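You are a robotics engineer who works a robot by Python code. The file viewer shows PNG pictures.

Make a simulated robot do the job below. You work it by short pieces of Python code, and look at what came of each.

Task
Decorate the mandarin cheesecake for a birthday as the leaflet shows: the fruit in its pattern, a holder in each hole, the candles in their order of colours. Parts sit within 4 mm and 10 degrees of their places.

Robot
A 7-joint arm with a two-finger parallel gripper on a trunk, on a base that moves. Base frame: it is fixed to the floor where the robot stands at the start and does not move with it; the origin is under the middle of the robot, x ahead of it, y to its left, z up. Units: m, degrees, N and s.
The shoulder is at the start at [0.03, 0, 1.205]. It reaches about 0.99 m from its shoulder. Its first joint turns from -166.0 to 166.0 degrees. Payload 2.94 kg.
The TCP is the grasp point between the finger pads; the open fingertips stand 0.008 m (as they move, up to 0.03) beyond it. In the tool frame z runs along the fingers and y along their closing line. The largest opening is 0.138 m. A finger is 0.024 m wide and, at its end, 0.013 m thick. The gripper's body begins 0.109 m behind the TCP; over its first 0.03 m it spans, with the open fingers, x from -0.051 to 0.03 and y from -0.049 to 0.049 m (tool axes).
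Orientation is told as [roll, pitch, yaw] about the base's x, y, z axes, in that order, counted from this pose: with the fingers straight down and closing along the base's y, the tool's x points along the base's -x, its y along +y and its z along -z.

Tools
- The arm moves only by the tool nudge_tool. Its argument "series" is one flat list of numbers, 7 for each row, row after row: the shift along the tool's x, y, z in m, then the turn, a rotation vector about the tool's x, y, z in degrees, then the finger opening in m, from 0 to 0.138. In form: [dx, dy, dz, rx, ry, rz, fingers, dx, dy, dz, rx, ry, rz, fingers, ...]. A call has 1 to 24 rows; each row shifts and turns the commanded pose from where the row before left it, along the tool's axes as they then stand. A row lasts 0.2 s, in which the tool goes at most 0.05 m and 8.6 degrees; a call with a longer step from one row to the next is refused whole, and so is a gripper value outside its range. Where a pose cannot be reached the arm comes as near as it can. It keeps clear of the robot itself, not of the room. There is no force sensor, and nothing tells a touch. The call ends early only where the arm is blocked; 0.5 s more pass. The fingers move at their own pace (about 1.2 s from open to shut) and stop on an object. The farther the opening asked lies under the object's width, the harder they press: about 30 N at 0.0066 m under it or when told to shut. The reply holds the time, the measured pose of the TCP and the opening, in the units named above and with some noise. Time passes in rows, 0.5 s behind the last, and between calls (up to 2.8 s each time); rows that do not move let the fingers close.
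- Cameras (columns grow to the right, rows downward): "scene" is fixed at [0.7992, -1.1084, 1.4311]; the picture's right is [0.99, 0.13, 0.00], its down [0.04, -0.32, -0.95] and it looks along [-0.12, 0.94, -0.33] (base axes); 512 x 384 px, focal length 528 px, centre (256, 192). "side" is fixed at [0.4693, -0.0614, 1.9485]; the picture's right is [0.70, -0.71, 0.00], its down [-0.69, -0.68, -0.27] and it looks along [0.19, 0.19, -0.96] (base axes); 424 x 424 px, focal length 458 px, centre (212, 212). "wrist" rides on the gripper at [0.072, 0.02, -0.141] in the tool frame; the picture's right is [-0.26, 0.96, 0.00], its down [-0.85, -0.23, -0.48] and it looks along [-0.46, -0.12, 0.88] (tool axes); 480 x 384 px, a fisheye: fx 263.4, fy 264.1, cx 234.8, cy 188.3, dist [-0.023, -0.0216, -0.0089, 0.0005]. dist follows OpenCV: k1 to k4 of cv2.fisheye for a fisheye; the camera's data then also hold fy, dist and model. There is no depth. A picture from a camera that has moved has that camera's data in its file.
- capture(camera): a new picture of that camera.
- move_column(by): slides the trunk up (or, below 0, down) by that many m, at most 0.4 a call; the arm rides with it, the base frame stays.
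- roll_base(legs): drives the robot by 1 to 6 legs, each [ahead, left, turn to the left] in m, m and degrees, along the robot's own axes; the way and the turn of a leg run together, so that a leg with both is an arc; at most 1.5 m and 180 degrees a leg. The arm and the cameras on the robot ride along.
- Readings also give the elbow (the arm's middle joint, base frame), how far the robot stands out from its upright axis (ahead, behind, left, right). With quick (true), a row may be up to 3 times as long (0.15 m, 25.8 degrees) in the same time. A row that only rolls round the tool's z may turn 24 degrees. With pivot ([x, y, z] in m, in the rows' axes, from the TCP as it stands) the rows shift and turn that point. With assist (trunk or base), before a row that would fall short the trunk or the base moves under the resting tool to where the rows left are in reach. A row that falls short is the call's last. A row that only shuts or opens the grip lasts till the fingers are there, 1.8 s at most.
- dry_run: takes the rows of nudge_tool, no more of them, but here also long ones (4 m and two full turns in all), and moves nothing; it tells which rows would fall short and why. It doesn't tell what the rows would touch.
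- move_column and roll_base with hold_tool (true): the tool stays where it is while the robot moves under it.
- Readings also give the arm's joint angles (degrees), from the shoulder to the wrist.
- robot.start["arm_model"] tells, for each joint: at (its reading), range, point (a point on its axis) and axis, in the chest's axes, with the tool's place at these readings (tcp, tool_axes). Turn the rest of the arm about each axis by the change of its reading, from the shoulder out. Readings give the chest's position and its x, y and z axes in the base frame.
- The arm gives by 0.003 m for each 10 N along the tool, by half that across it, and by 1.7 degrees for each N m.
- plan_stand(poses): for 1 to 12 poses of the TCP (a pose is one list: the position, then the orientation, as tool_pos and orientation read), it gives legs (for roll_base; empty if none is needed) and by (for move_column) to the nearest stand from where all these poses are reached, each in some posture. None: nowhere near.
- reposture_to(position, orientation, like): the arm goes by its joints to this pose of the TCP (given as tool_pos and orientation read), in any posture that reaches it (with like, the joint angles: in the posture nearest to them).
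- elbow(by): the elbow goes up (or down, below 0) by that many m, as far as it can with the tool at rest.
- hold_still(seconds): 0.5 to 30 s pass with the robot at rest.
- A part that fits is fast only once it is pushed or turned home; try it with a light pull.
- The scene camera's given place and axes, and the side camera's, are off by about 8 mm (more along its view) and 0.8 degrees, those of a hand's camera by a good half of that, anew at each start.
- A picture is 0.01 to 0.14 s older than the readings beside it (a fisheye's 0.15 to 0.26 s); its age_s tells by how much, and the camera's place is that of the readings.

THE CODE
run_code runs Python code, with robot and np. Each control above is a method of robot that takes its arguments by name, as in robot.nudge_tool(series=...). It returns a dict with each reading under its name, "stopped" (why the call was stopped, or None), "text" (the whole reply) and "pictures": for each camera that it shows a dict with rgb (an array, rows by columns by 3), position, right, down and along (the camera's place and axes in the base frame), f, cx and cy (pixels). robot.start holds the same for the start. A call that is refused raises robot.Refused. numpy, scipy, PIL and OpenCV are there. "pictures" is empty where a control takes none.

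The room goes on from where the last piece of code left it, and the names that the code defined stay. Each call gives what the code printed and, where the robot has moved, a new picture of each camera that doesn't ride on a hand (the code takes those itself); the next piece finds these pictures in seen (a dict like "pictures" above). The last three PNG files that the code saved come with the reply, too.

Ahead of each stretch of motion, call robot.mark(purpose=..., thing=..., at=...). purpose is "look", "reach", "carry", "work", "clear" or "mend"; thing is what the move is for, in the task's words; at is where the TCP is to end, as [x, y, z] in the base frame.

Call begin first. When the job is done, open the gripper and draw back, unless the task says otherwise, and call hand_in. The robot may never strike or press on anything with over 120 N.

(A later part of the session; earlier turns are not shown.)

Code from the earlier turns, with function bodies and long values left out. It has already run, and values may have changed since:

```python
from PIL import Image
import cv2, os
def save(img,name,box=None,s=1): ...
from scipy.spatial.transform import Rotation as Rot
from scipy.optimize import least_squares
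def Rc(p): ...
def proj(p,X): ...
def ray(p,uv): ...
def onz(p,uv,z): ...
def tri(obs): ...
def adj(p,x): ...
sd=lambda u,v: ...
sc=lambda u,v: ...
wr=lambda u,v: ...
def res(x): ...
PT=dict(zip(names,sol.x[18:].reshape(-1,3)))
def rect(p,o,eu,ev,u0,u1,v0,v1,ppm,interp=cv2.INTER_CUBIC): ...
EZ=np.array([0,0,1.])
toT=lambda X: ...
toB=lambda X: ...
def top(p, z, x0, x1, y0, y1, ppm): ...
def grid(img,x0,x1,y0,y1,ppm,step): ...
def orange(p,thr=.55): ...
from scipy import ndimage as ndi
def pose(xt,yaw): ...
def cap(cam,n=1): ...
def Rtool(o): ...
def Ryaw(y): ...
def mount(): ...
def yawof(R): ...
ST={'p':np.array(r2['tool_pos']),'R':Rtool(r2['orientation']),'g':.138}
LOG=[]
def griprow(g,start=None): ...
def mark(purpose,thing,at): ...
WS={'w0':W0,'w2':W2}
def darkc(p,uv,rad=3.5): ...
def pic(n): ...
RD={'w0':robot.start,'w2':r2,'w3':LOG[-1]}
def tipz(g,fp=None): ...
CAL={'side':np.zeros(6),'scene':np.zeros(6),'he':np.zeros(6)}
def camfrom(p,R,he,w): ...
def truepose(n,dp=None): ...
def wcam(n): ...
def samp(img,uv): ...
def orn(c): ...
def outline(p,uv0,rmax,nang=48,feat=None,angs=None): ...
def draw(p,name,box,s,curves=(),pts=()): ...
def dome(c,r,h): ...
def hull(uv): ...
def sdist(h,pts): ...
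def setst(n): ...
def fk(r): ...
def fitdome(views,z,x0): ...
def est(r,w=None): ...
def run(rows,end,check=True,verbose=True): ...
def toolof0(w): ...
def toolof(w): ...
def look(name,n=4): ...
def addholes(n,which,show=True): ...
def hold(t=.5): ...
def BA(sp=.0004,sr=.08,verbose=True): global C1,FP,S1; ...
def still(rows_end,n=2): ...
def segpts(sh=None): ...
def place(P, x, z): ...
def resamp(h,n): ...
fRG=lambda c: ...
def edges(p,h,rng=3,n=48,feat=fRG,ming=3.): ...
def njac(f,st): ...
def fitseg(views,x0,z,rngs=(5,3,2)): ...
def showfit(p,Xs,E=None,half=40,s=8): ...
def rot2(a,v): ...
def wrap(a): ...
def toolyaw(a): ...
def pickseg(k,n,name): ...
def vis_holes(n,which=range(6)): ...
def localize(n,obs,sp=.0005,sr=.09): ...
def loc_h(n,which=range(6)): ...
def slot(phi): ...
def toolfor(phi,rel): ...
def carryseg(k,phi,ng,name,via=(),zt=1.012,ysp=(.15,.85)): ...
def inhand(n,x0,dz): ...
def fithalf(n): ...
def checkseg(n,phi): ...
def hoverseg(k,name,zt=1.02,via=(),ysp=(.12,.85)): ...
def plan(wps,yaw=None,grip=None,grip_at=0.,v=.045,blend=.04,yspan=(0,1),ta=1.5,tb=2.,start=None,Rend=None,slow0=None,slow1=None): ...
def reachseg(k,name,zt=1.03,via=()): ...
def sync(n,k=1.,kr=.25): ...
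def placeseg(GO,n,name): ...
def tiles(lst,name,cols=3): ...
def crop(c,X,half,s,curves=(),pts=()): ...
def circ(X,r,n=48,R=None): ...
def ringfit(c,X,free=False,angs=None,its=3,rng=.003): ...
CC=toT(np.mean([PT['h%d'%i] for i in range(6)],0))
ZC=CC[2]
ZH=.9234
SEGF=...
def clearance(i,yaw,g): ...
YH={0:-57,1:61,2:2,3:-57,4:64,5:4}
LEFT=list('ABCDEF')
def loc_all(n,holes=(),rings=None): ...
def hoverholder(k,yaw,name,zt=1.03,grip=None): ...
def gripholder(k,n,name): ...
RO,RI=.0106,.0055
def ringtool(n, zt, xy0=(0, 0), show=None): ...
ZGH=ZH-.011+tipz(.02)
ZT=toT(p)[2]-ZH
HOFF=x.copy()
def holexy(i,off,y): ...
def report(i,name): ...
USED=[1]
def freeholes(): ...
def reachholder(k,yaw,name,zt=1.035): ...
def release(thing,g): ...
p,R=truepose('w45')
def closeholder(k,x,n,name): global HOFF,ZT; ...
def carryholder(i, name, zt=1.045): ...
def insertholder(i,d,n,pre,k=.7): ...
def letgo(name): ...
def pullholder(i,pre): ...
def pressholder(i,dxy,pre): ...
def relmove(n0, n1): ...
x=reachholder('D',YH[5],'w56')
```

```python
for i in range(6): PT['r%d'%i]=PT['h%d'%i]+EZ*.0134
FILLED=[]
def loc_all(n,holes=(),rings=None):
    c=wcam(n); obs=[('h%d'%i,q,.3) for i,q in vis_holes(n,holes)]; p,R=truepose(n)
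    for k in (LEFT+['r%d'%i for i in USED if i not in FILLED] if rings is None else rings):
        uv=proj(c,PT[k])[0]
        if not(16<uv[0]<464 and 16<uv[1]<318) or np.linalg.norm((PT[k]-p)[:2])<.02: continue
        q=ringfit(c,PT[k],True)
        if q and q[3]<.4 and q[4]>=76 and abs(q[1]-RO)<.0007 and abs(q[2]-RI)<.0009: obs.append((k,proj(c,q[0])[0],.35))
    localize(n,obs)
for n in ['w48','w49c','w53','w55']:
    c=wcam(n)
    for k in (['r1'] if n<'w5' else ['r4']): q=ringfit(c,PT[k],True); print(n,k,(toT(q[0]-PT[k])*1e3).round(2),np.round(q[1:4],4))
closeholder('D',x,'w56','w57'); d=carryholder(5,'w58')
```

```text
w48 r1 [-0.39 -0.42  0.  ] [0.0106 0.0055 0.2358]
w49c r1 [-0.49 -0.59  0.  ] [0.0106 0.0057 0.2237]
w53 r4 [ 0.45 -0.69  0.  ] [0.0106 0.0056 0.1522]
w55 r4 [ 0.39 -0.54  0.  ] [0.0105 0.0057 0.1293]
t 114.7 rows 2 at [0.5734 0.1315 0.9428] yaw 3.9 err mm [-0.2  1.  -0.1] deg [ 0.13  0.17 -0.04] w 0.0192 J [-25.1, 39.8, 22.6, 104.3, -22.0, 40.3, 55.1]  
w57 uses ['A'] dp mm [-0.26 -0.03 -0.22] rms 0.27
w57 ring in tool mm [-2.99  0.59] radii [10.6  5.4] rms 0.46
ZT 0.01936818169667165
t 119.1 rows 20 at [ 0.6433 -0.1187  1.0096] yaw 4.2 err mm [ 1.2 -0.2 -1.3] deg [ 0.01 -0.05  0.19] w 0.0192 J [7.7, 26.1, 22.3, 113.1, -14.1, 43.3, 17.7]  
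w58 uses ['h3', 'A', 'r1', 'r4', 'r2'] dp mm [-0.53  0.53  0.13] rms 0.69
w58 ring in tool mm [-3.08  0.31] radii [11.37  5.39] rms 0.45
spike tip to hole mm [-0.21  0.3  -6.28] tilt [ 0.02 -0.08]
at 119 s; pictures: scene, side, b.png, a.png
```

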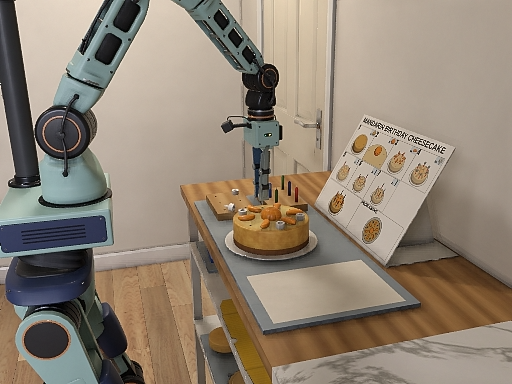

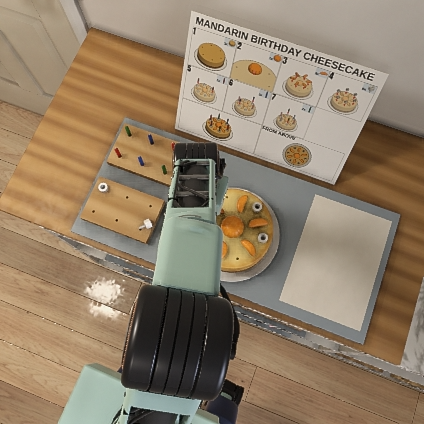

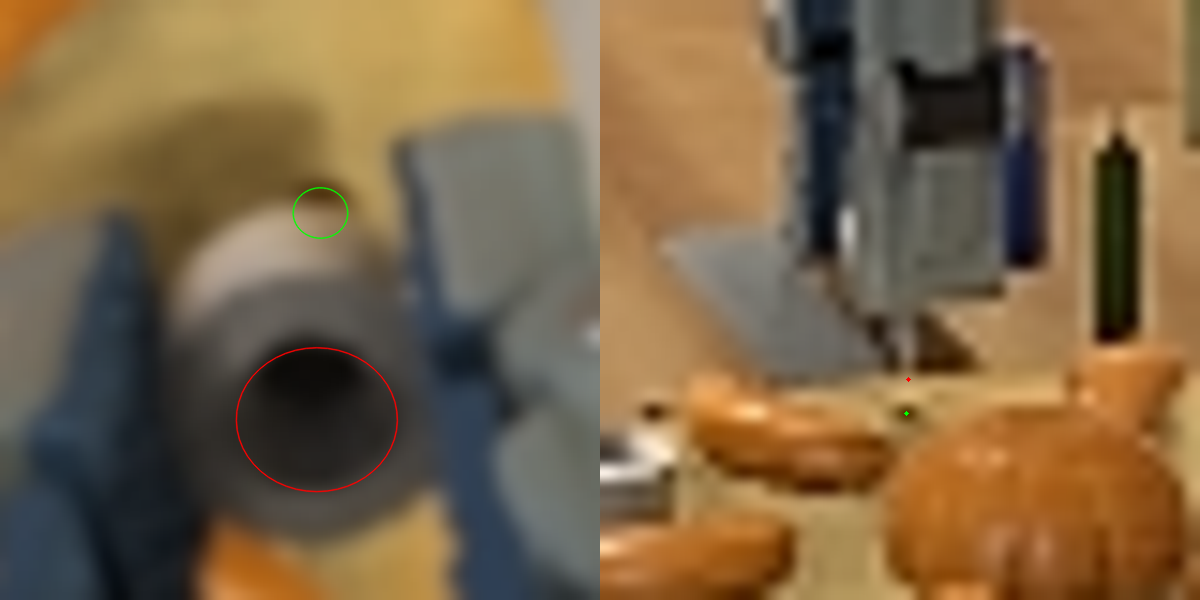

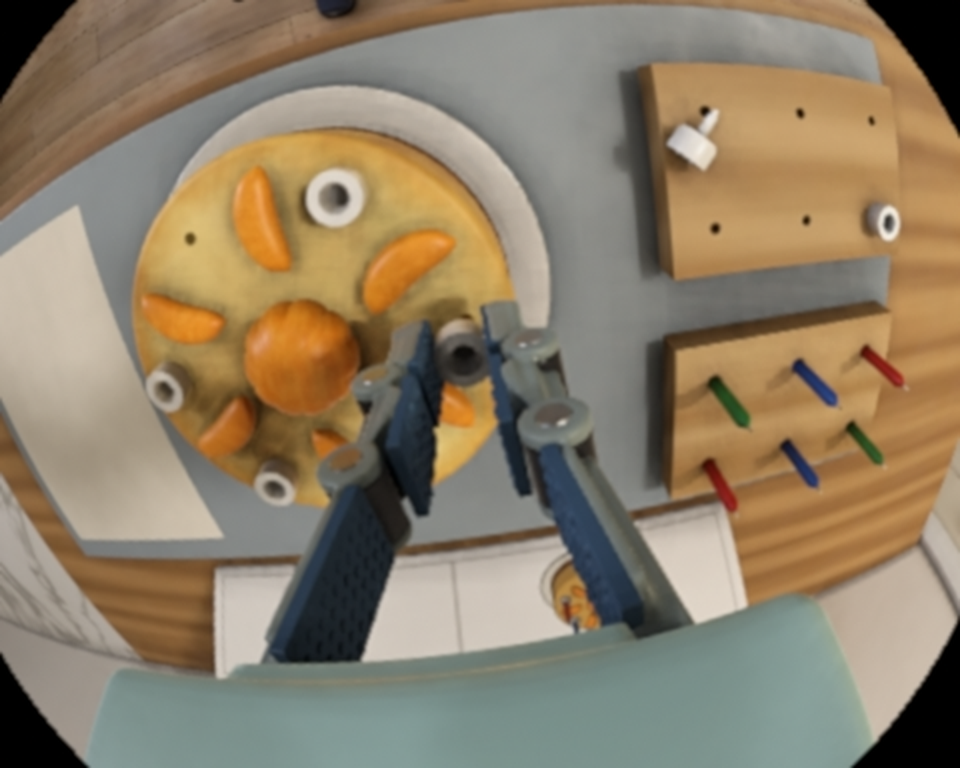

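```python
def cupbottom(n,zt,x):
    c=wcam(n); p,R=truepose(n); zb=zt+.0125; pts=[]
    for a in np.radians(np.arange(-55,50,5)):
        d=np.array([np.cos(a),np.sin(a),0]); rr=np.arange(.006,.0145,.00005); Pl=np.r_[x,zb]+rr[:,None]*d
        col=samp(c['rgb'],proj(c,p+Pl@R.T)); b=col[:,2]/(col.sum(1)); g=ndi.gaussian_filter1d(b,8,order=1,mode='nearest'); i=np.argmin(g[10:-10])+10; pts.append(Pl[i,:2])
    pts=np.array(pts); s=least_squares(lambda y:(np.linalg.norm(pts-y,axis=1)-.0103)*1e3,x,x_scale=.001,loss='soft_l1',f_scale=.1)
    im=crop(c,p+R@np.r_[0,0,zt+.008],24,10,[],[(proj(c,p+np.c_[pts,np.full(len(pts),zb)]@R.T),(0,0,255))])
    return s.x,im
ims=[]
for n,zt in [('w41',.0183),('w42',.0183),('w48',.0188),('w53',.0188),('w54a',.0188),('w58',.0192)]:
    x_,_=ringtool(n,zt,(R.T@np.zeros(3))[:2] if n<'w5' else [-.002,.0004]); b,im=cupbottom(n,zt,x_); ims.append(im); print('   bottom - rim mm',((b-x_)*1e3).round(2))
tiles(ims,'a.png',3)
tiles([crop(wcam(n),PT['D'],26,10) for n in('w56','w57')],'b.png',2)
```

```text
w41 ring in tool mm [0.6  0.42] radii [10.35  5.24] rms 0.31
   bottom - rim mm [ 0.38 -0.27]
w42 ring in tool mm [0.58 0.54] radii [10.53  5.27] rms 0.30
   bottom - rim mm [ 0.98 -0.47]
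w48 ring in tool mm [-0.74  0.51] radii [10.9   5.26] rms 0.39
   bottom - rim mm [-0.01 -0.57]
w53 ring in tool mm [-1.69  0.34] radii [11.05  5.25] rms 0.40
   bottom - rim mm [ 0.52 -1.55]
w54a ring in tool mm [-1.71  0.47] radii [11.05  5.37] rms 0.42
   bottom - rim mm [ 0.69 -0.94]
w58 ring in tool mm [-2.99  0.34] radii [11.37  5.38] rms 0.45
   bottom - rim mm [ 0.83 -0.87]
at 119 s; pictures: a.png, b.png
```

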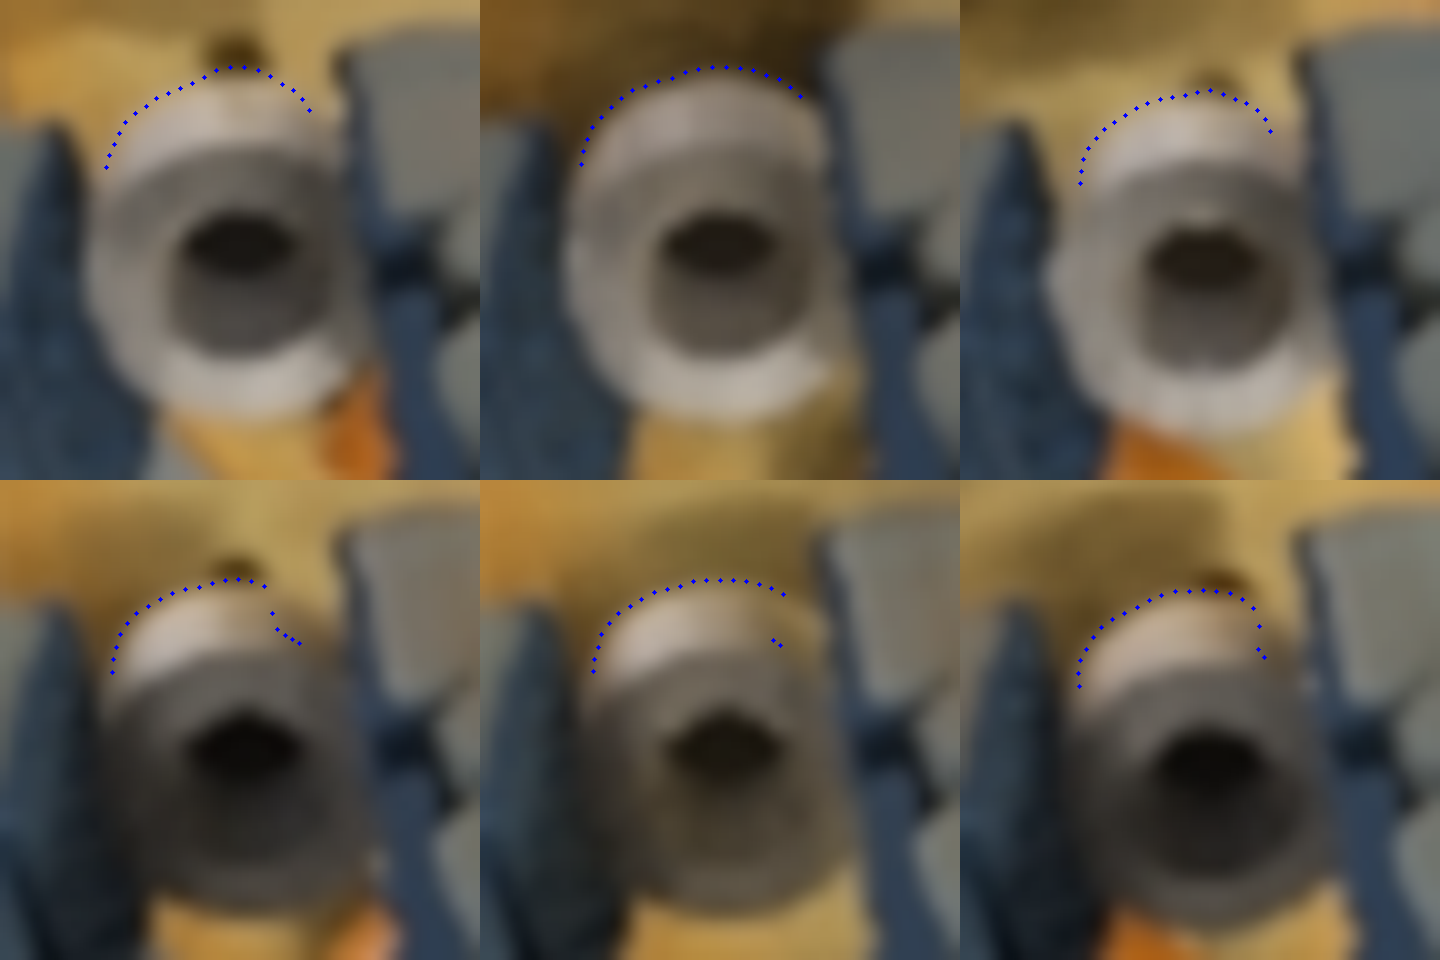

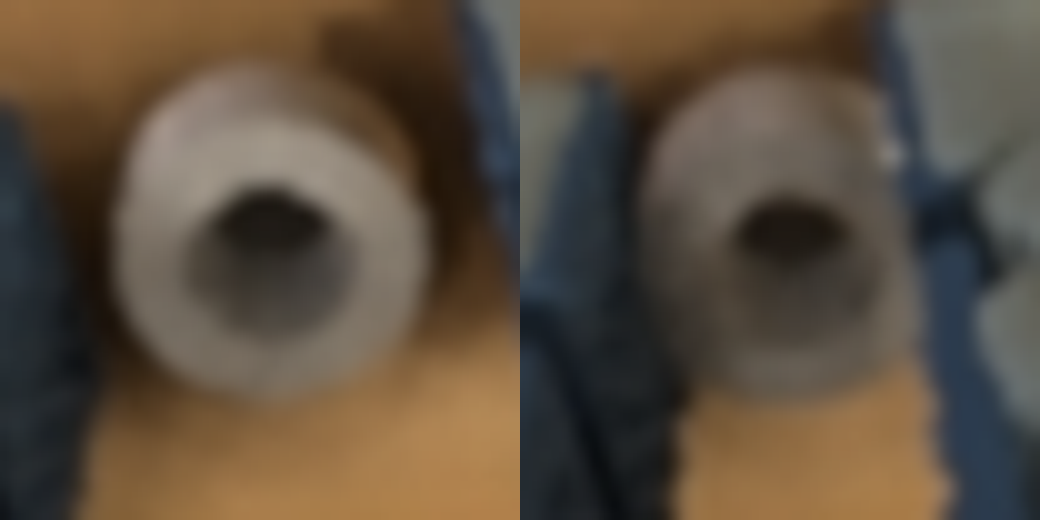

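```python
def clearance(i,yaw,g,off=(0,0)):
    h=holexy(i,off,yaw); best=1
    for x in SEGF.values():
        q=toT(place(segpts(),x,ZC))[:,:2]-h; c_,s_=np.cos(np.radians(yaw)),np.sin(np.radians(yaw)); l=q@np.array([[c_,-s_],[s_,c_]])
        dx=np.maximum(abs(l[:,0])-.012,0); dy=np.maximum(np.maximum(abs(l[:,1])-(g/2+.013),g/2-abs(l[:,1])),0); best=min(best,np.hypot(dx,dy).min())
    return best
print([(y,float(round(clearance(5,y,.026,[-.003,0])*1e3,1))) for y in(2,4,7,10,13,16)])
for ph in (0,60,120,180,240,300):
    if ph in(120,180,240,300): checkseg('w58',ph)
```

```text
[(2, 1.0), (4, 1.4), (7, 2.2), (10, 3.2), (13, 3.6), (16, 2.7)]
slot 120 off radial,tangential mm [ 1.5 -0.2] deg 0.6 rms 0.42
slot 180 off radial,tangential mm [ 1.1 -1. ] deg 0.5 rms 0.30
slot 240 off radial,tangential mm [-0.1  0.4] deg 0.8 rms 0.26
slot 300 off radial,tangential mm [-0.8  1. ] deg 0.6 rms 0.47
at 119 s; pictures: none, as the robot has not moved
```

```python
sh=holexy(5,HOFF,11)-holexy(5,HOFF,YH[5]); YH[5]=11
insertholder(5,np.array([.0001+sh[0],.0003+sh[1],d[2]]),'w58','w59',k=1.)
relmove('w59b','w59c')
```

```text
t 120.5 rows 5 at [ 0.642  -0.1191  0.9992] yaw 11.1 err mm [-0.4 -0.6  0.2] deg [-0.02 -0.12  0.06] w 0.0192 J [8.5, 27.4, 23.3, 113.7, -15.8, 41.9, 12.3]  
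w59a uses ['h3', 'A', 'r1', 'r4', 'r2'] dp mm [-0.05  0.31  0.14] rms 0.80
w59a ring in tool mm [-2.96 -0.2 ] radii [10.5   5.26] rms 0.49
spike tip to hole mm [0.34 0.85 4.46] tilt [ 0.08 -0.08]
t 121.8 rows 6 at [ 0.6431 -0.1183  0.9866] yaw 11.0 err mm [ 1.1 -0.1  2.5] deg [ 0.09 -0.19  0.02] w 0.0192 J [7.8, 28.9, 22.5, 114.0, -16.7, 40.0, 13.1]  
w59b uses ['h3', 'r1', 'r4', 'r2'] dp mm [-0.25  0.52  0.32] rms 0.85
w59b ring in tool mm [-2.89 -0.2 ] radii [10.64  5.19] rms 0.45
spike tip to hole mm [-0.07 -0.59 16.94] tilt [0.15 0.02]
above seat mm -0.00
t 122.5 rows 3 at [ 0.6429 -0.1185  0.9883] yaw 11.1 err mm [ 0.9 -0.3 -0.2] deg [ 0.09 -0.02  0.13] w 0.0192 J [7.9, 28.7, 22.7, 113.9, -16.5, 40.4, 12.8]  
w59c uses ['h3', 'r1', 'r4', 'r2'] dp mm [-0.66  0.66 -0.49] rms 0.65
w59c ring in tool mm [-2.96 -0.28] radii [10.67  5.27] rms 0.42
spike tip to hole mm [ 0.18 -0.56 16.25] tilt [0.01 0.08]
rose mm 0.69
w59b w59c 13 shift mm [ 0.04 -0.15 -0.16] deg [-0.02  0.01  0.01] max px 1.44
at 123 s; pictures: scene, side, b.png, a.png
```

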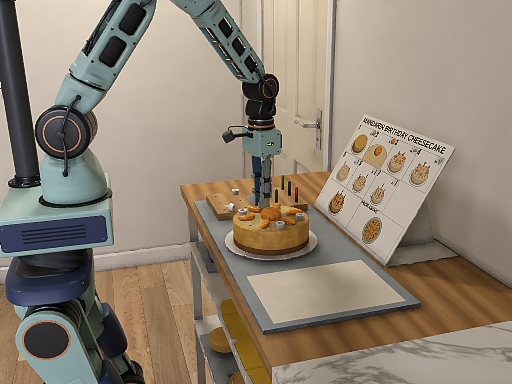

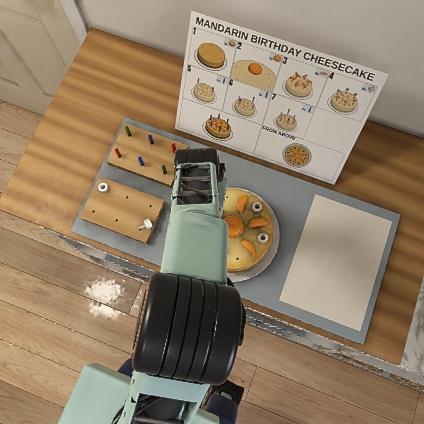

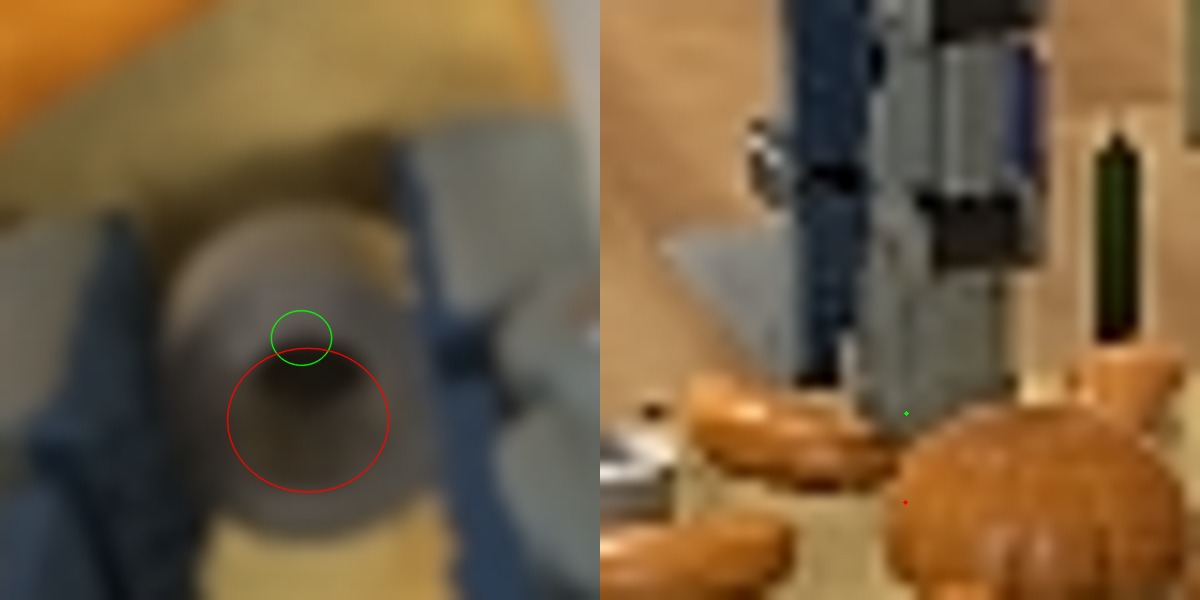

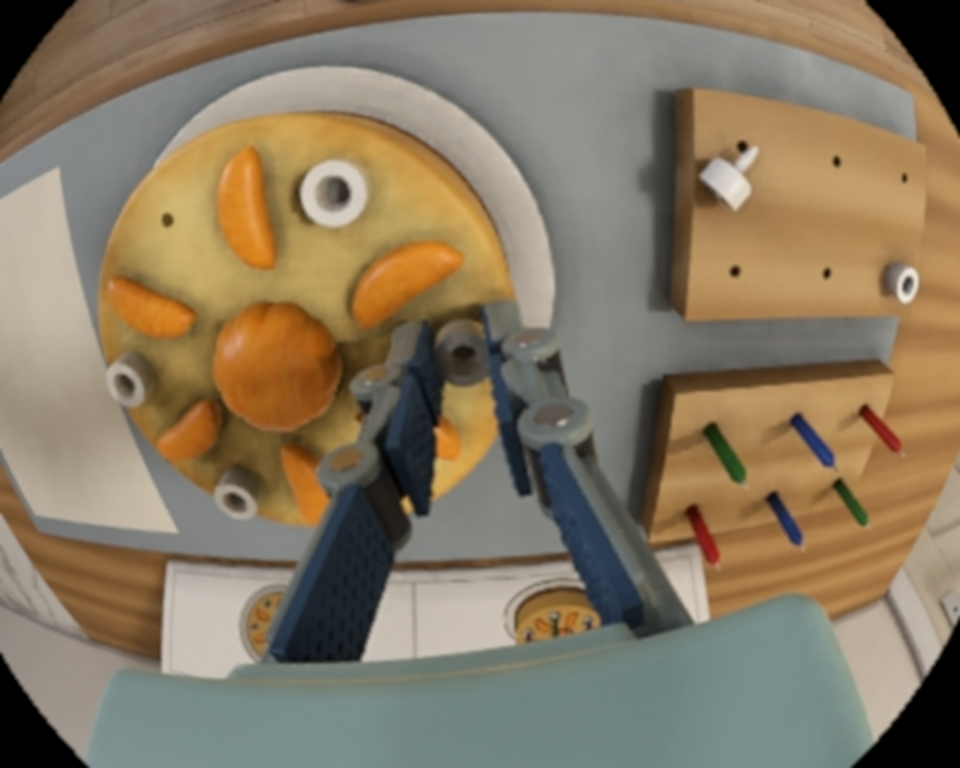

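```python
for r_ in LOG[-3:]: print(toT(r_['tool_pos']),toT(fk(r_)[0]),r_['trunk travel left (down, up)'],r_['chest position'])
hold(); look('w59d'); loc_all('w59d',freeholes()); report(5,'w59d'); relmove('w59b','w59d'); print(LOG[-1]['joint angles'])
```

```text
[ 0.6415 -0.1192  0.9993] [ 0.6424 -0.1189  0.999 ] [-0.425, 0.029] [0.2412, -0.1063, 1.2042]
[ 0.6432 -0.1179  0.9871] [ 0.6431 -0.1186  0.9861] [-0.425, 0.029] [0.2408, -0.1064, 1.2043]
[ 0.6428 -0.119   0.9887] [ 0.6431 -0.1179  0.9878] [-0.425, 0.029] [0.2412, -0.1062, 1.2041]
hold t 123.0 [ 0.6422 -0.1194  0.9889] err mm [ 0.2 -1.2  0.4] deg [0.07 0.03 0.08] w 0.0192
w59d uses ['h3', 'A', 'r1', 'r4', 'r2'] dp mm [ 0.12  0.45 -0.04] rms 0.80
w59d ring in tool mm [-2.95 -0.11] radii [10.63  5.23] rms 0.42
spike tip to hole mm [-0.05  0.15 15.38] tilt [-0.   -0.01]
w59b w59d 13 shift mm [ 0.17 -0.81  1.61] deg [-0.02  0.12  0.03] max px 2.00
[8.0, 28.7, 22.7, 113.9, -16.5, 40.5, 12.8]
at 123 s; pictures: scene, side, b.png, a.png
```

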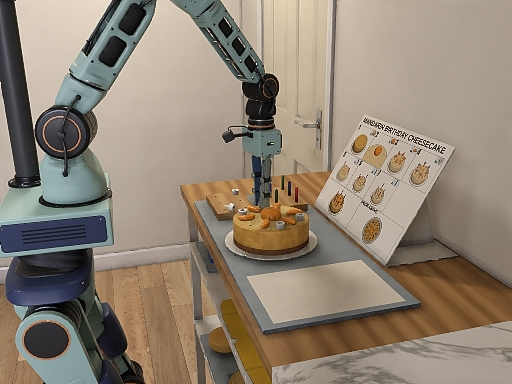

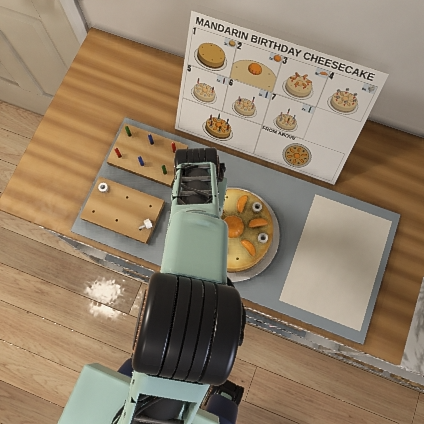

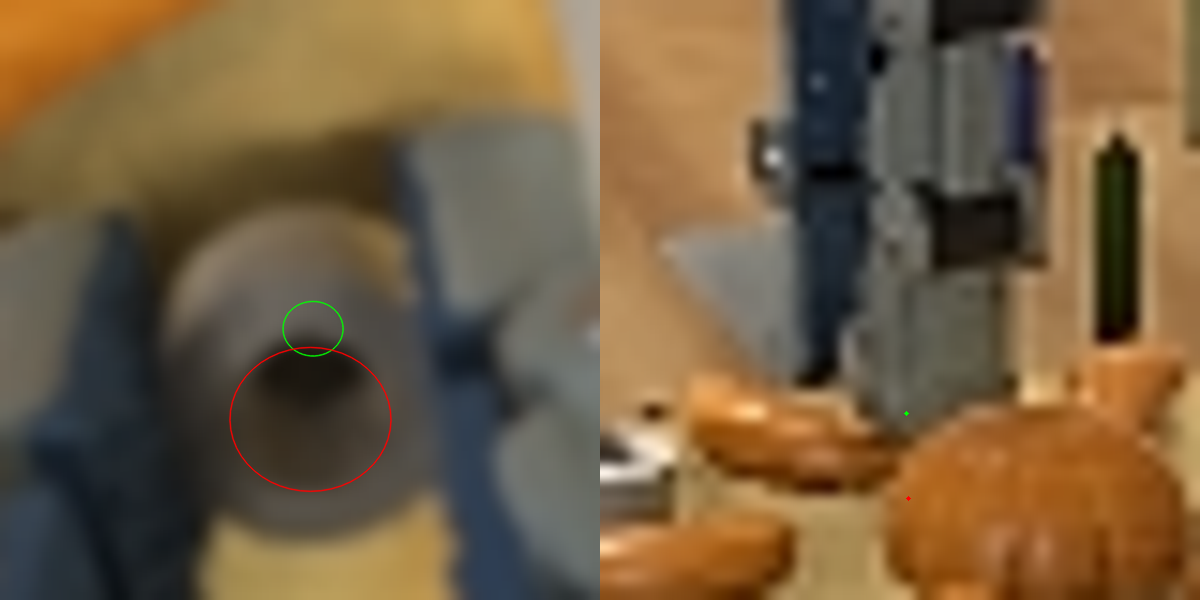

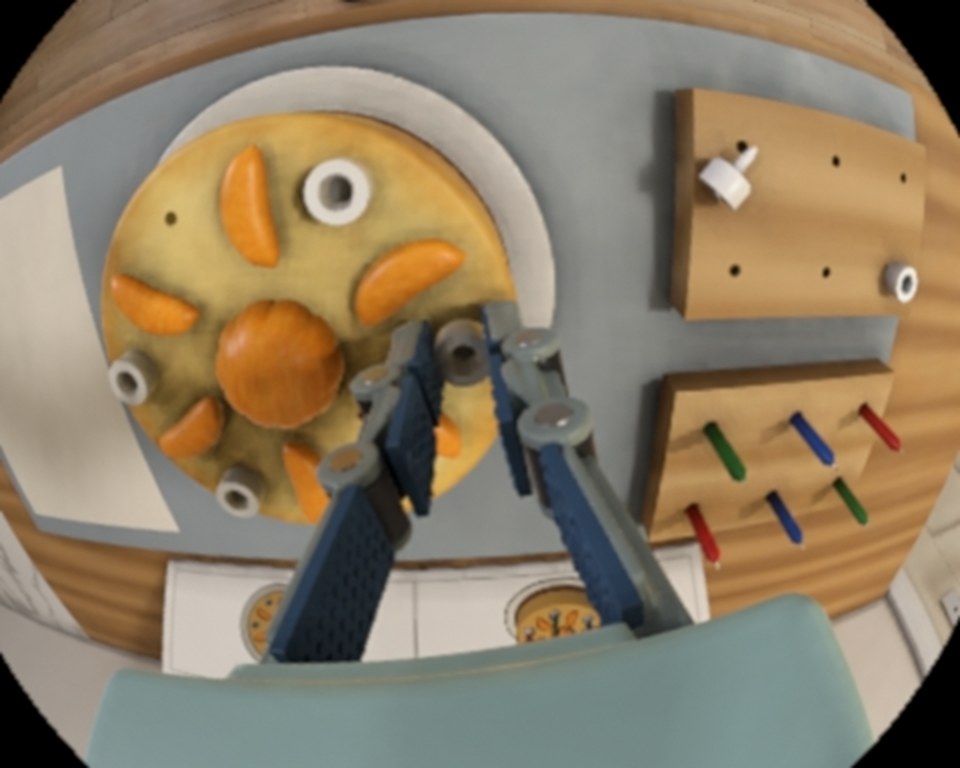

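```python
USED.remove(5); sync('w59d',.5,.3)
p0=toT(ST['p']); mark('mend','a candle holder',[p0[0],p0[1],ZC+.0131+ZT])
rows,e=plan([p0+[0,0,.0185]],v=.007,ta=1,tb=1); r2_,e=plan([p0+[0,-.0003,.010]],v=.005,ta=1,tb=1,start=e)
run(*still((rows+r2_,e),2)); look('w60a'); loc_all('w60a',[0,3]); d=report(5,'w60a')
```

```text
t 124.9 rows 9 at [ 0.6421 -0.119   0.9988] yaw 11.1 err mm [-0.  -0.5  0.3] deg [ 0.01 -0.04  0.06] w 0.0192 J [8.2, 27.5, 23.0, 113.6, -15.7, 41.8, 12.2]  
w60a uses ['h3', 'A', 'r1', 'r4', 'r2'] dp mm [ 0.07 -0.18  0.6 ] rms 0.69
w60a ring in tool mm [-2.93 -0.22] radii [10.62  5.22] rms 0.49
spike tip to hole mm [0.38 0.67 4.69] tilt [ 0.03 -0.08]
at 125 s; pictures: scene, side, b.png, a.png
```

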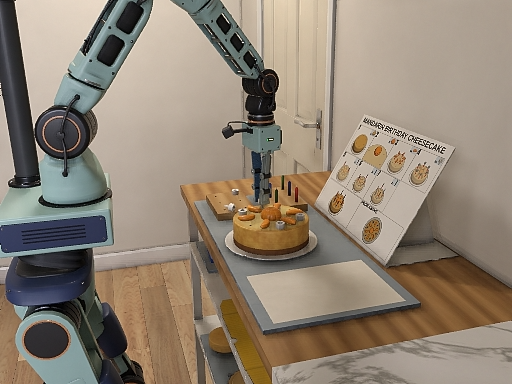

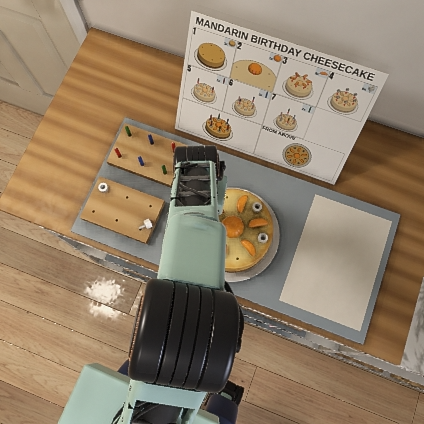

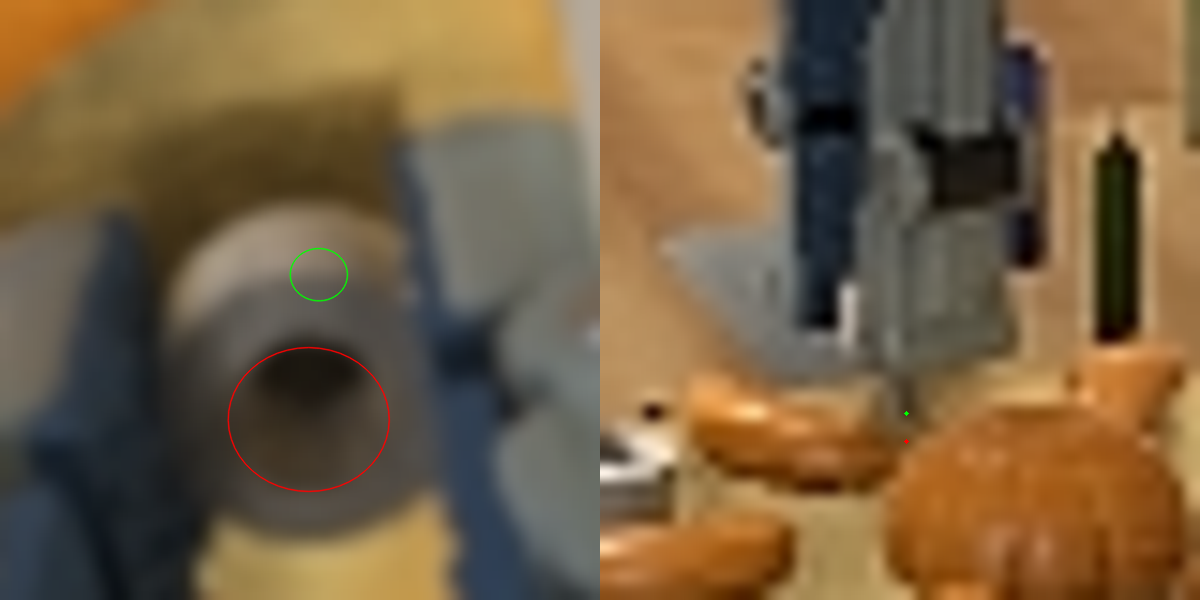

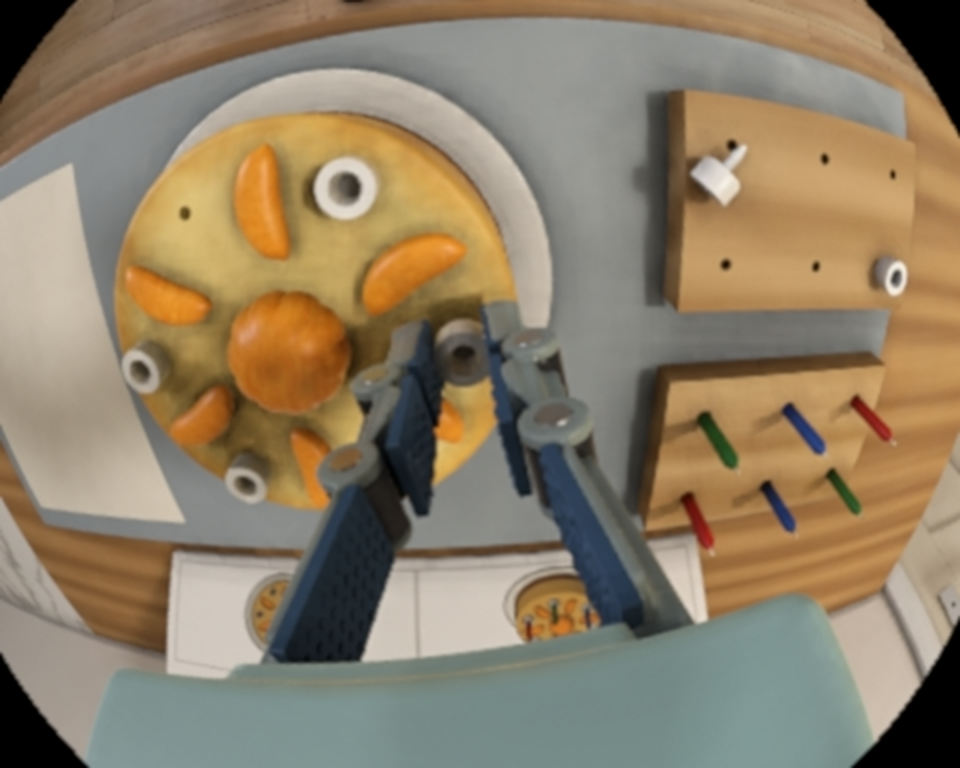

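```python
sync('w60a',.8,.3); p0=toT(ST['p']); ZS=ZC+.0131+ZT
mark('work','a candle holder',[p0[0],p0[1],ZS])
run(*still(plan([[p0[0]+.0002,p0[1]-.0006,ZS-.0055]],yaw=YH[5],v=.0045,ta=1,tb=1),2))
look('w60b'); loc_all('w60b',[0,3]); d=report(5,'w60b'); relmove('w59b','w60b')
```

```text
t 126.4 rows 7 at [ 0.6431 -0.1183  0.9864] yaw 11.1 err mm [1.1 0.9 4.9] deg [ 0.13 -0.12  0.05] w 0.0192 J [7.7, 29.0, 22.3, 113.8, -16.4, 40.1, 12.7]  
w60b uses ['h3', 'A', 'r1', 'r4', 'r2'] dp mm [-0.08  0.19  0.5 ] rms 0.78
w60b ring in tool mm [-2.73 -0.38] radii [10.67  5.12] rms 0.45
spike tip to hole mm [-0.03  0.53 17.32] tilt [0.13 0.02]
w59b w60b 13 shift mm [ 0.1  -0.98 -0.26] deg [ 0.08 -0.01  0.01] max px 1.39
at 126 s; pictures: scene, side, b.png, a.png
```

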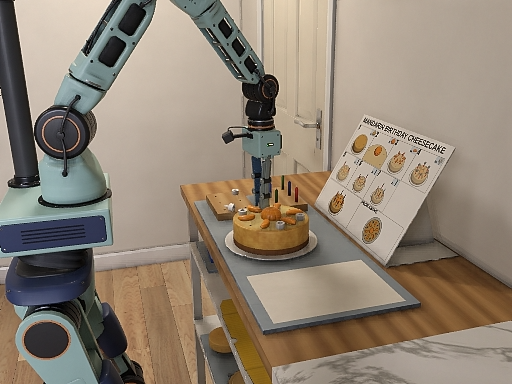

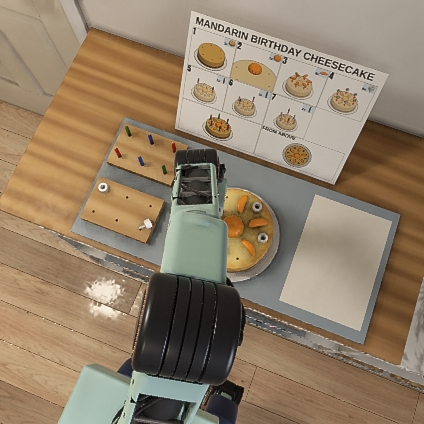

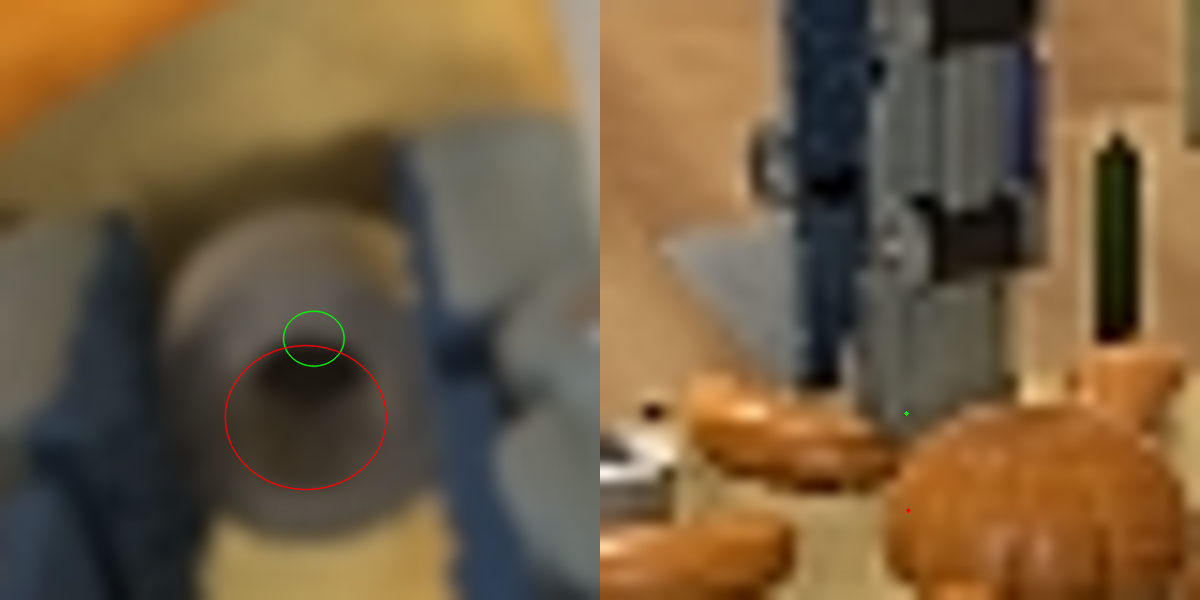

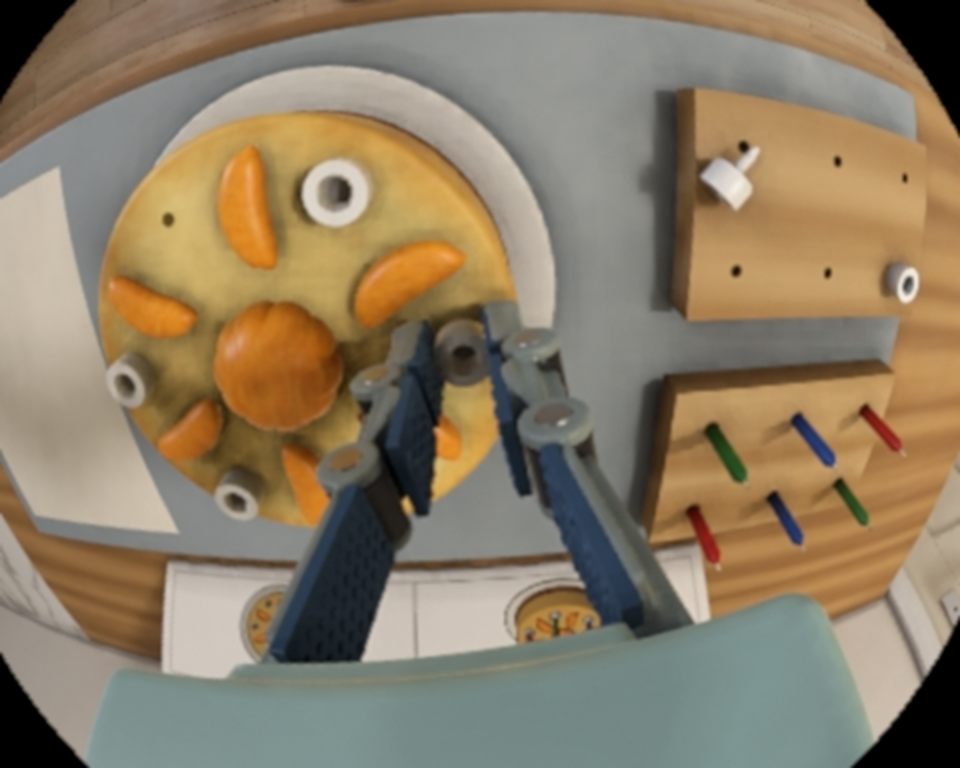

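```python
z0=toT(truepose('w60b')[0])[2]; p0=toT(ST['p'])
run(*still(plan([[p0[0],p0[1],z0+.002]],v=.004,ta=.6,tb=.6),3))
look('w60c'); loc_all('w60c',[0,3]); relmove('w60b','w60c')
```

```text
t 127.7 rows 6 at [ 0.6431 -0.1186  0.9865] yaw 11.0 err mm [ 1.1  0.6 -2.1] deg [0.19 0.05 0.03] w 0.0192 J [7.9, 28.8, 22.4, 113.9, -16.2, 40.2, 12.5]  
w60c uses ['h3', 'r1', 'r4', 'r2'] dp mm [-0.75  0.36  0.24] rms 0.79
w60b w60c 13 shift mm [ 0.04 -0.09  0.21] deg [-0.02  0.18  0.01] max px 0.45
at 128 s; pictures: scene, side
```

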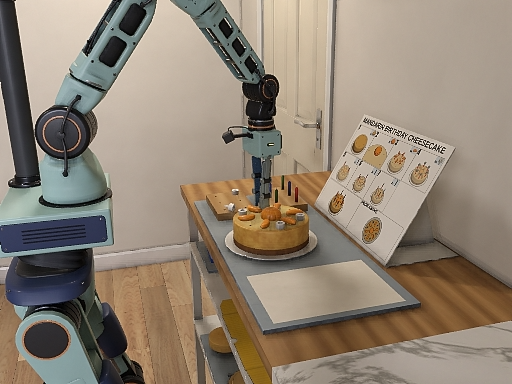

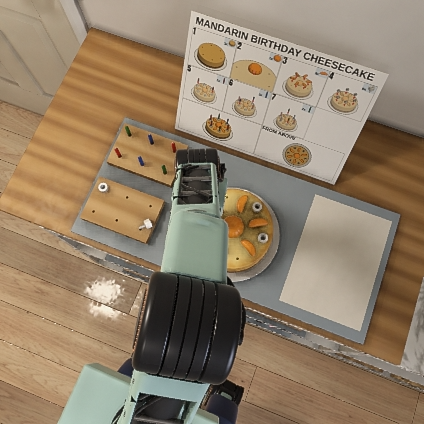

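```python
USED.append(5)
keep=list(USED)
for a,b,u in[('w43','w45',[1]),('w49b','w50',[1,4]),('w54b','w55',[1,4,2])]:
    USED[:]=u; relmove(a,b)
USED[:]=keep
for n in ['w42','w43','w44','w45','w49a','w49b','w49c','w50','w54a','w54b','w54c','w55','w59a','w59b','w59c','w59d','w60a','w60b','w60c']:
    r_=RD[n]; print(n,'cmd z %.4f'%toT(r_['cmd']['p'])[2],'fk %.4f'%toT(fk(r_)[0])[2],'read %.4f'%r_['tool_pos'][2],'cam %.4f'%toolof0(WS[n])[0][2],r_['joint angles'])
```

```text
w43 w45 12 shift mm [ 0.61 -0.24  0.48] deg [ 0.03  0.03 -0.03] max px 2.66
w49b w50 8 shift mm [ 0.17 -1.19 -3.94] deg [ 1.15 -1.3   0.09] max px 75.34
w54b w55 13 shift mm [-0.29 -0.3   0.3 ] deg [ 0.02 -0.19 -0.06] max px 0.74
w42 cmd z 0.9980 fk 0.9976 read 0.9974 cam 0.9982 [27.2, 37.5, 33.2, 100.7, -25.8, 49.6, -44.4]
w43 cmd z 0.9839 fk 0.9863 read 0.9862 cam 0.9870 [26.7, 38.6, 32.5, 101.0, -26.5, 48.3, -44.0]
w44 cmd z 0.9873 fk 0.9858 read 0.9863 cam 0.9870 [26.7, 38.6, 32.5, 101.0, -26.4, 48.4, -44.0]
w45 cmd z 0.9873 fk 0.9862 read 0.9863 cam 0.9870 [26.7, 38.5, 32.5, 101.1, -26.4, 48.3, -44.0]
w49a cmd z 0.9982 fk 0.9983 read 0.9988 cam 0.9995 [24.8, 22.2, 36.2, 125.9, -21.3, 37.7, -38.5]
w49b cmd z 0.9839 fk 0.9860 read 0.9854 cam 0.9872 [23.3, 23.9, 34.7, 126.2, -23.2, 36.0, -36.7]
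w49c cmd z 0.9879 fk 0.9860 read 0.9855 cam 0.9863 [23.7, 23.7, 34.9, 126.4, -22.8, 35.9, -37.2]
w50 cmd z 0.9879 fk 0.9862 read 0.9854 cam 0.9863 [23.7, 23.7, 34.9, 126.4, -22.8, 35.8, -37.2]
w54a cmd z 0.9986 fk 0.9977 read 0.9988 cam 0.9988 [22.1, 26.9, 17.7, 113.6, -12.3, 41.4, 0.1]
w54b cmd z 0.9841 fk 0.9857 read 0.9861 cam 0.9866 [22.1, 28.4, 17.3, 113.8, -12.5, 39.7, 0.0]
w54c cmd z 0.9875 fk 0.9866 read 0.9862 cam 0.9869 [21.9, 28.2, 17.2, 113.8, -12.6, 39.8, 0.2]
w55 cmd z 0.9875 fk 0.9866 read 0.9862 cam 0.9869 [22.0, 28.2, 17.2, 113.8, -12.6, 39.8, 0.2]
w59a cmd z 0.9989 fk 0.9990 read 0.9993 cam 0.9996 [8.5, 27.4, 23.3, 113.7, -15.8, 41.9, 12.3]
w59b cmd z 0.9842 fk 0.9861 read 0.9871 cam 0.9867 [7.8, 28.9, 22.5, 114.0, -16.7, 40.0, 13.1]
w59c cmd z 0.9885 fk 0.9878 read 0.9887 cam 0.9879 [7.9, 28.7, 22.7, 113.9, -16.5, 40.4, 12.8]
w59d cmd z 0.9885 fk 0.9889 read 0.9888 cam 0.9880 [8.0, 28.7, 22.7, 113.9, -16.5, 40.5, 12.8]
w60a cmd z 0.9985 fk 0.9994 read 0.9983 cam 0.9982 [8.2, 27.5, 23.0, 113.6, -15.7, 41.8, 12.2]
w60b cmd z 0.9815 fk 0.9871 read 0.9857 cam 0.9855 [7.7, 29.0, 22.3, 113.8, -16.4, 40.1, 12.7]
w60c cmd z 0.9886 fk 0.9870 read 0.9859 cam 0.9873 [7.9, 28.8, 22.4, 113.9, -16.2, 40.2, 12.5]
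at 128 s; pictures: none, as the robot has not moved
```

```python
def letgo(name,g=.026,thing='a candle holder'):
    release(thing,g); look(name); loc_all(name,freeholes()); sync(name,.25,.3)
letgo('w61'); relmove('w60c','w61')
def reachholder(k,yaw,name,zt=1.035):
    x=toT(PT[k]); p0=toT(ST['p']); mark('reach','a candle holder',[x[0],x[1],ZGH])
    run(*still(plan([[p0[0],p0[1],zt],[x[0],x[1],zt-.005],[x[0],x[1],ZGH+.0003]],yaw=yaw,v=.045,blend=[(.02,.03),(.05,.05)],yspan=(.025,-.03),ta=1,tb=1.5,slow0=(.008,.012),slow1=(.012,.007),grip=.031,grip_at=.2),2))
    w=look(name); loc_all(name,freeholes()); p,R=truepose(name); x,im=ringtool(name,toT(p)[2]-ZH,(R.T@(PT[k]-p))[:2]); print('grip depth mm',(ZH-toT(p)[2]+tipz(.02))*1e3)
    Image.fromarray(im).save('b.png'); save(w['rgb'],'a.png',None,2); return x
x=reachholder('A',YH[0],'w62')
```

```text
t 128.4 rows 1 at [ 0.6427 -0.1193  0.9869] yaw 11.0 err mm [ 0.7 -0.1 -1.7] deg [ 0.21  0.1  -0.01] w 0.0265 J [7.9, 28.8, 22.4, 113.9, -16.1, 40.3, 12.5]  
w61 uses ['h3', 'A', 'r1', 'r4', 'r2'] dp mm [-0.6   0.21  0.26] rms 0.71
w60c w61 13 shift mm [-0.41 -0.81  0.63] deg [ 0.08  0.01 -0.02] max px 1.59
t 131.8 rows 17 at [0.6341 0.1315 0.9417] yaw -57.0 err mm [ 0.   0.3 -0.5] deg [ 0.38  0.12 -0.01] w 0.0313 J [-31.3, 43.4, 9.5, 93.4, -8.9, 43.8, 100.7]  
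w62 uses [] dp mm [0. 0. 0.] 
w62 ring in tool mm [0.36 0.41] radii [10.95  5.57] rms 0.27
grip depth mm 11.415553013384114
at 132 s; pictures: scene, side, b.png, a.png
```

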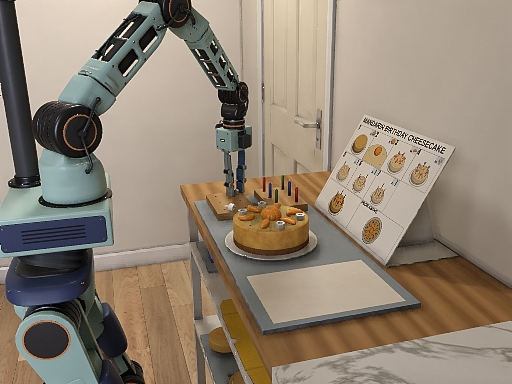

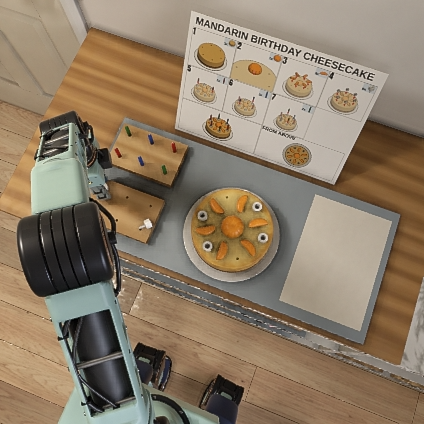

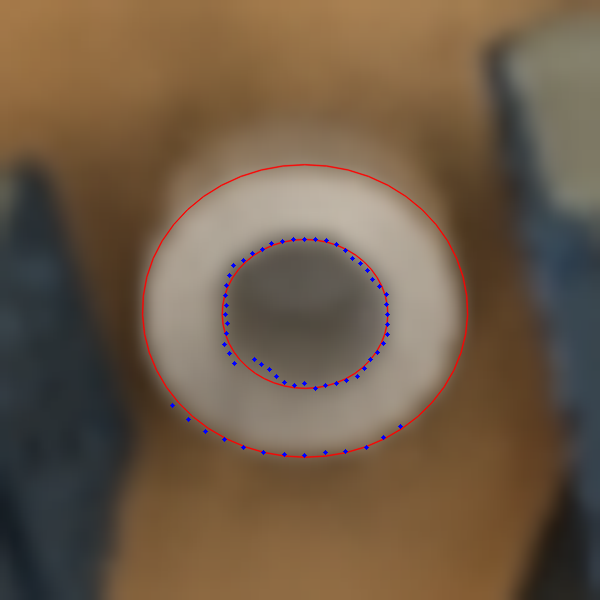

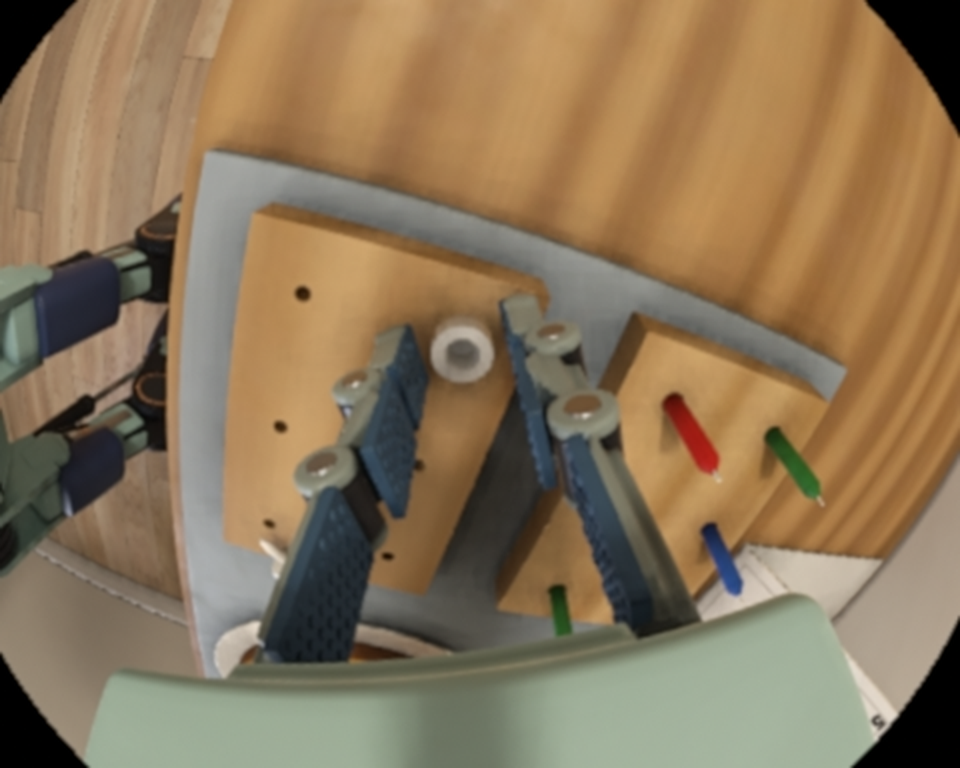

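```python
closeholder('A',x,'w62','w63'); print([(y,float(round(clearance(0,y,.026,HOFF-[0,.0004])*1e3,1))) for y in range(-66,-47,3)])
d=carryholder(0,'w64')
```

```text
t 133.0 rows 1 at [0.6341 0.1315 0.9419] yaw -57.0 err mm [-0.1  0.2  0.2] deg [ 0.28  0.08 -0.01] w 0.0191 J [-31.3, 43.4, 9.5, 93.4, -8.9, 43.8, 100.7]  
w63 uses [] dp mm [0. 0. 0.] 
w63 ring in tool mm [1.6  0.12] radii [11.5   4.64] rms 0.36
ZT 0.01835174488828084
[(-66, 2.7), (-63, 3.4), (-60, 3.5), (-57, 2.5), (-54, 1.1), (-51, 0.6), (-48, 0.0)]
t 137.5 rows 21 at [ 0.7069 -0.155   1.0097] yaw -57.0 err mm [-0.5 -0.7 -0.1] deg [-0.13 -0.05  0.02] w 0.0191 J [-0.4, 32.0, 6.6, 100.6, -4.8, 47.6, 65.3]  
w64 uses ['h3', 'r4', 'r2', 'r5'] dp mm [0.43 0.43 0.31] rms 0.72
w64 ring in tool mm [0.17 0.12] radii [10.89  5.69] rms 0.18
spike tip to hole mm [-0.29  1.33 -7.43] tilt [-0.01 -0.14]
at 138 s; pictures: scene, side, b.png, a.png
```

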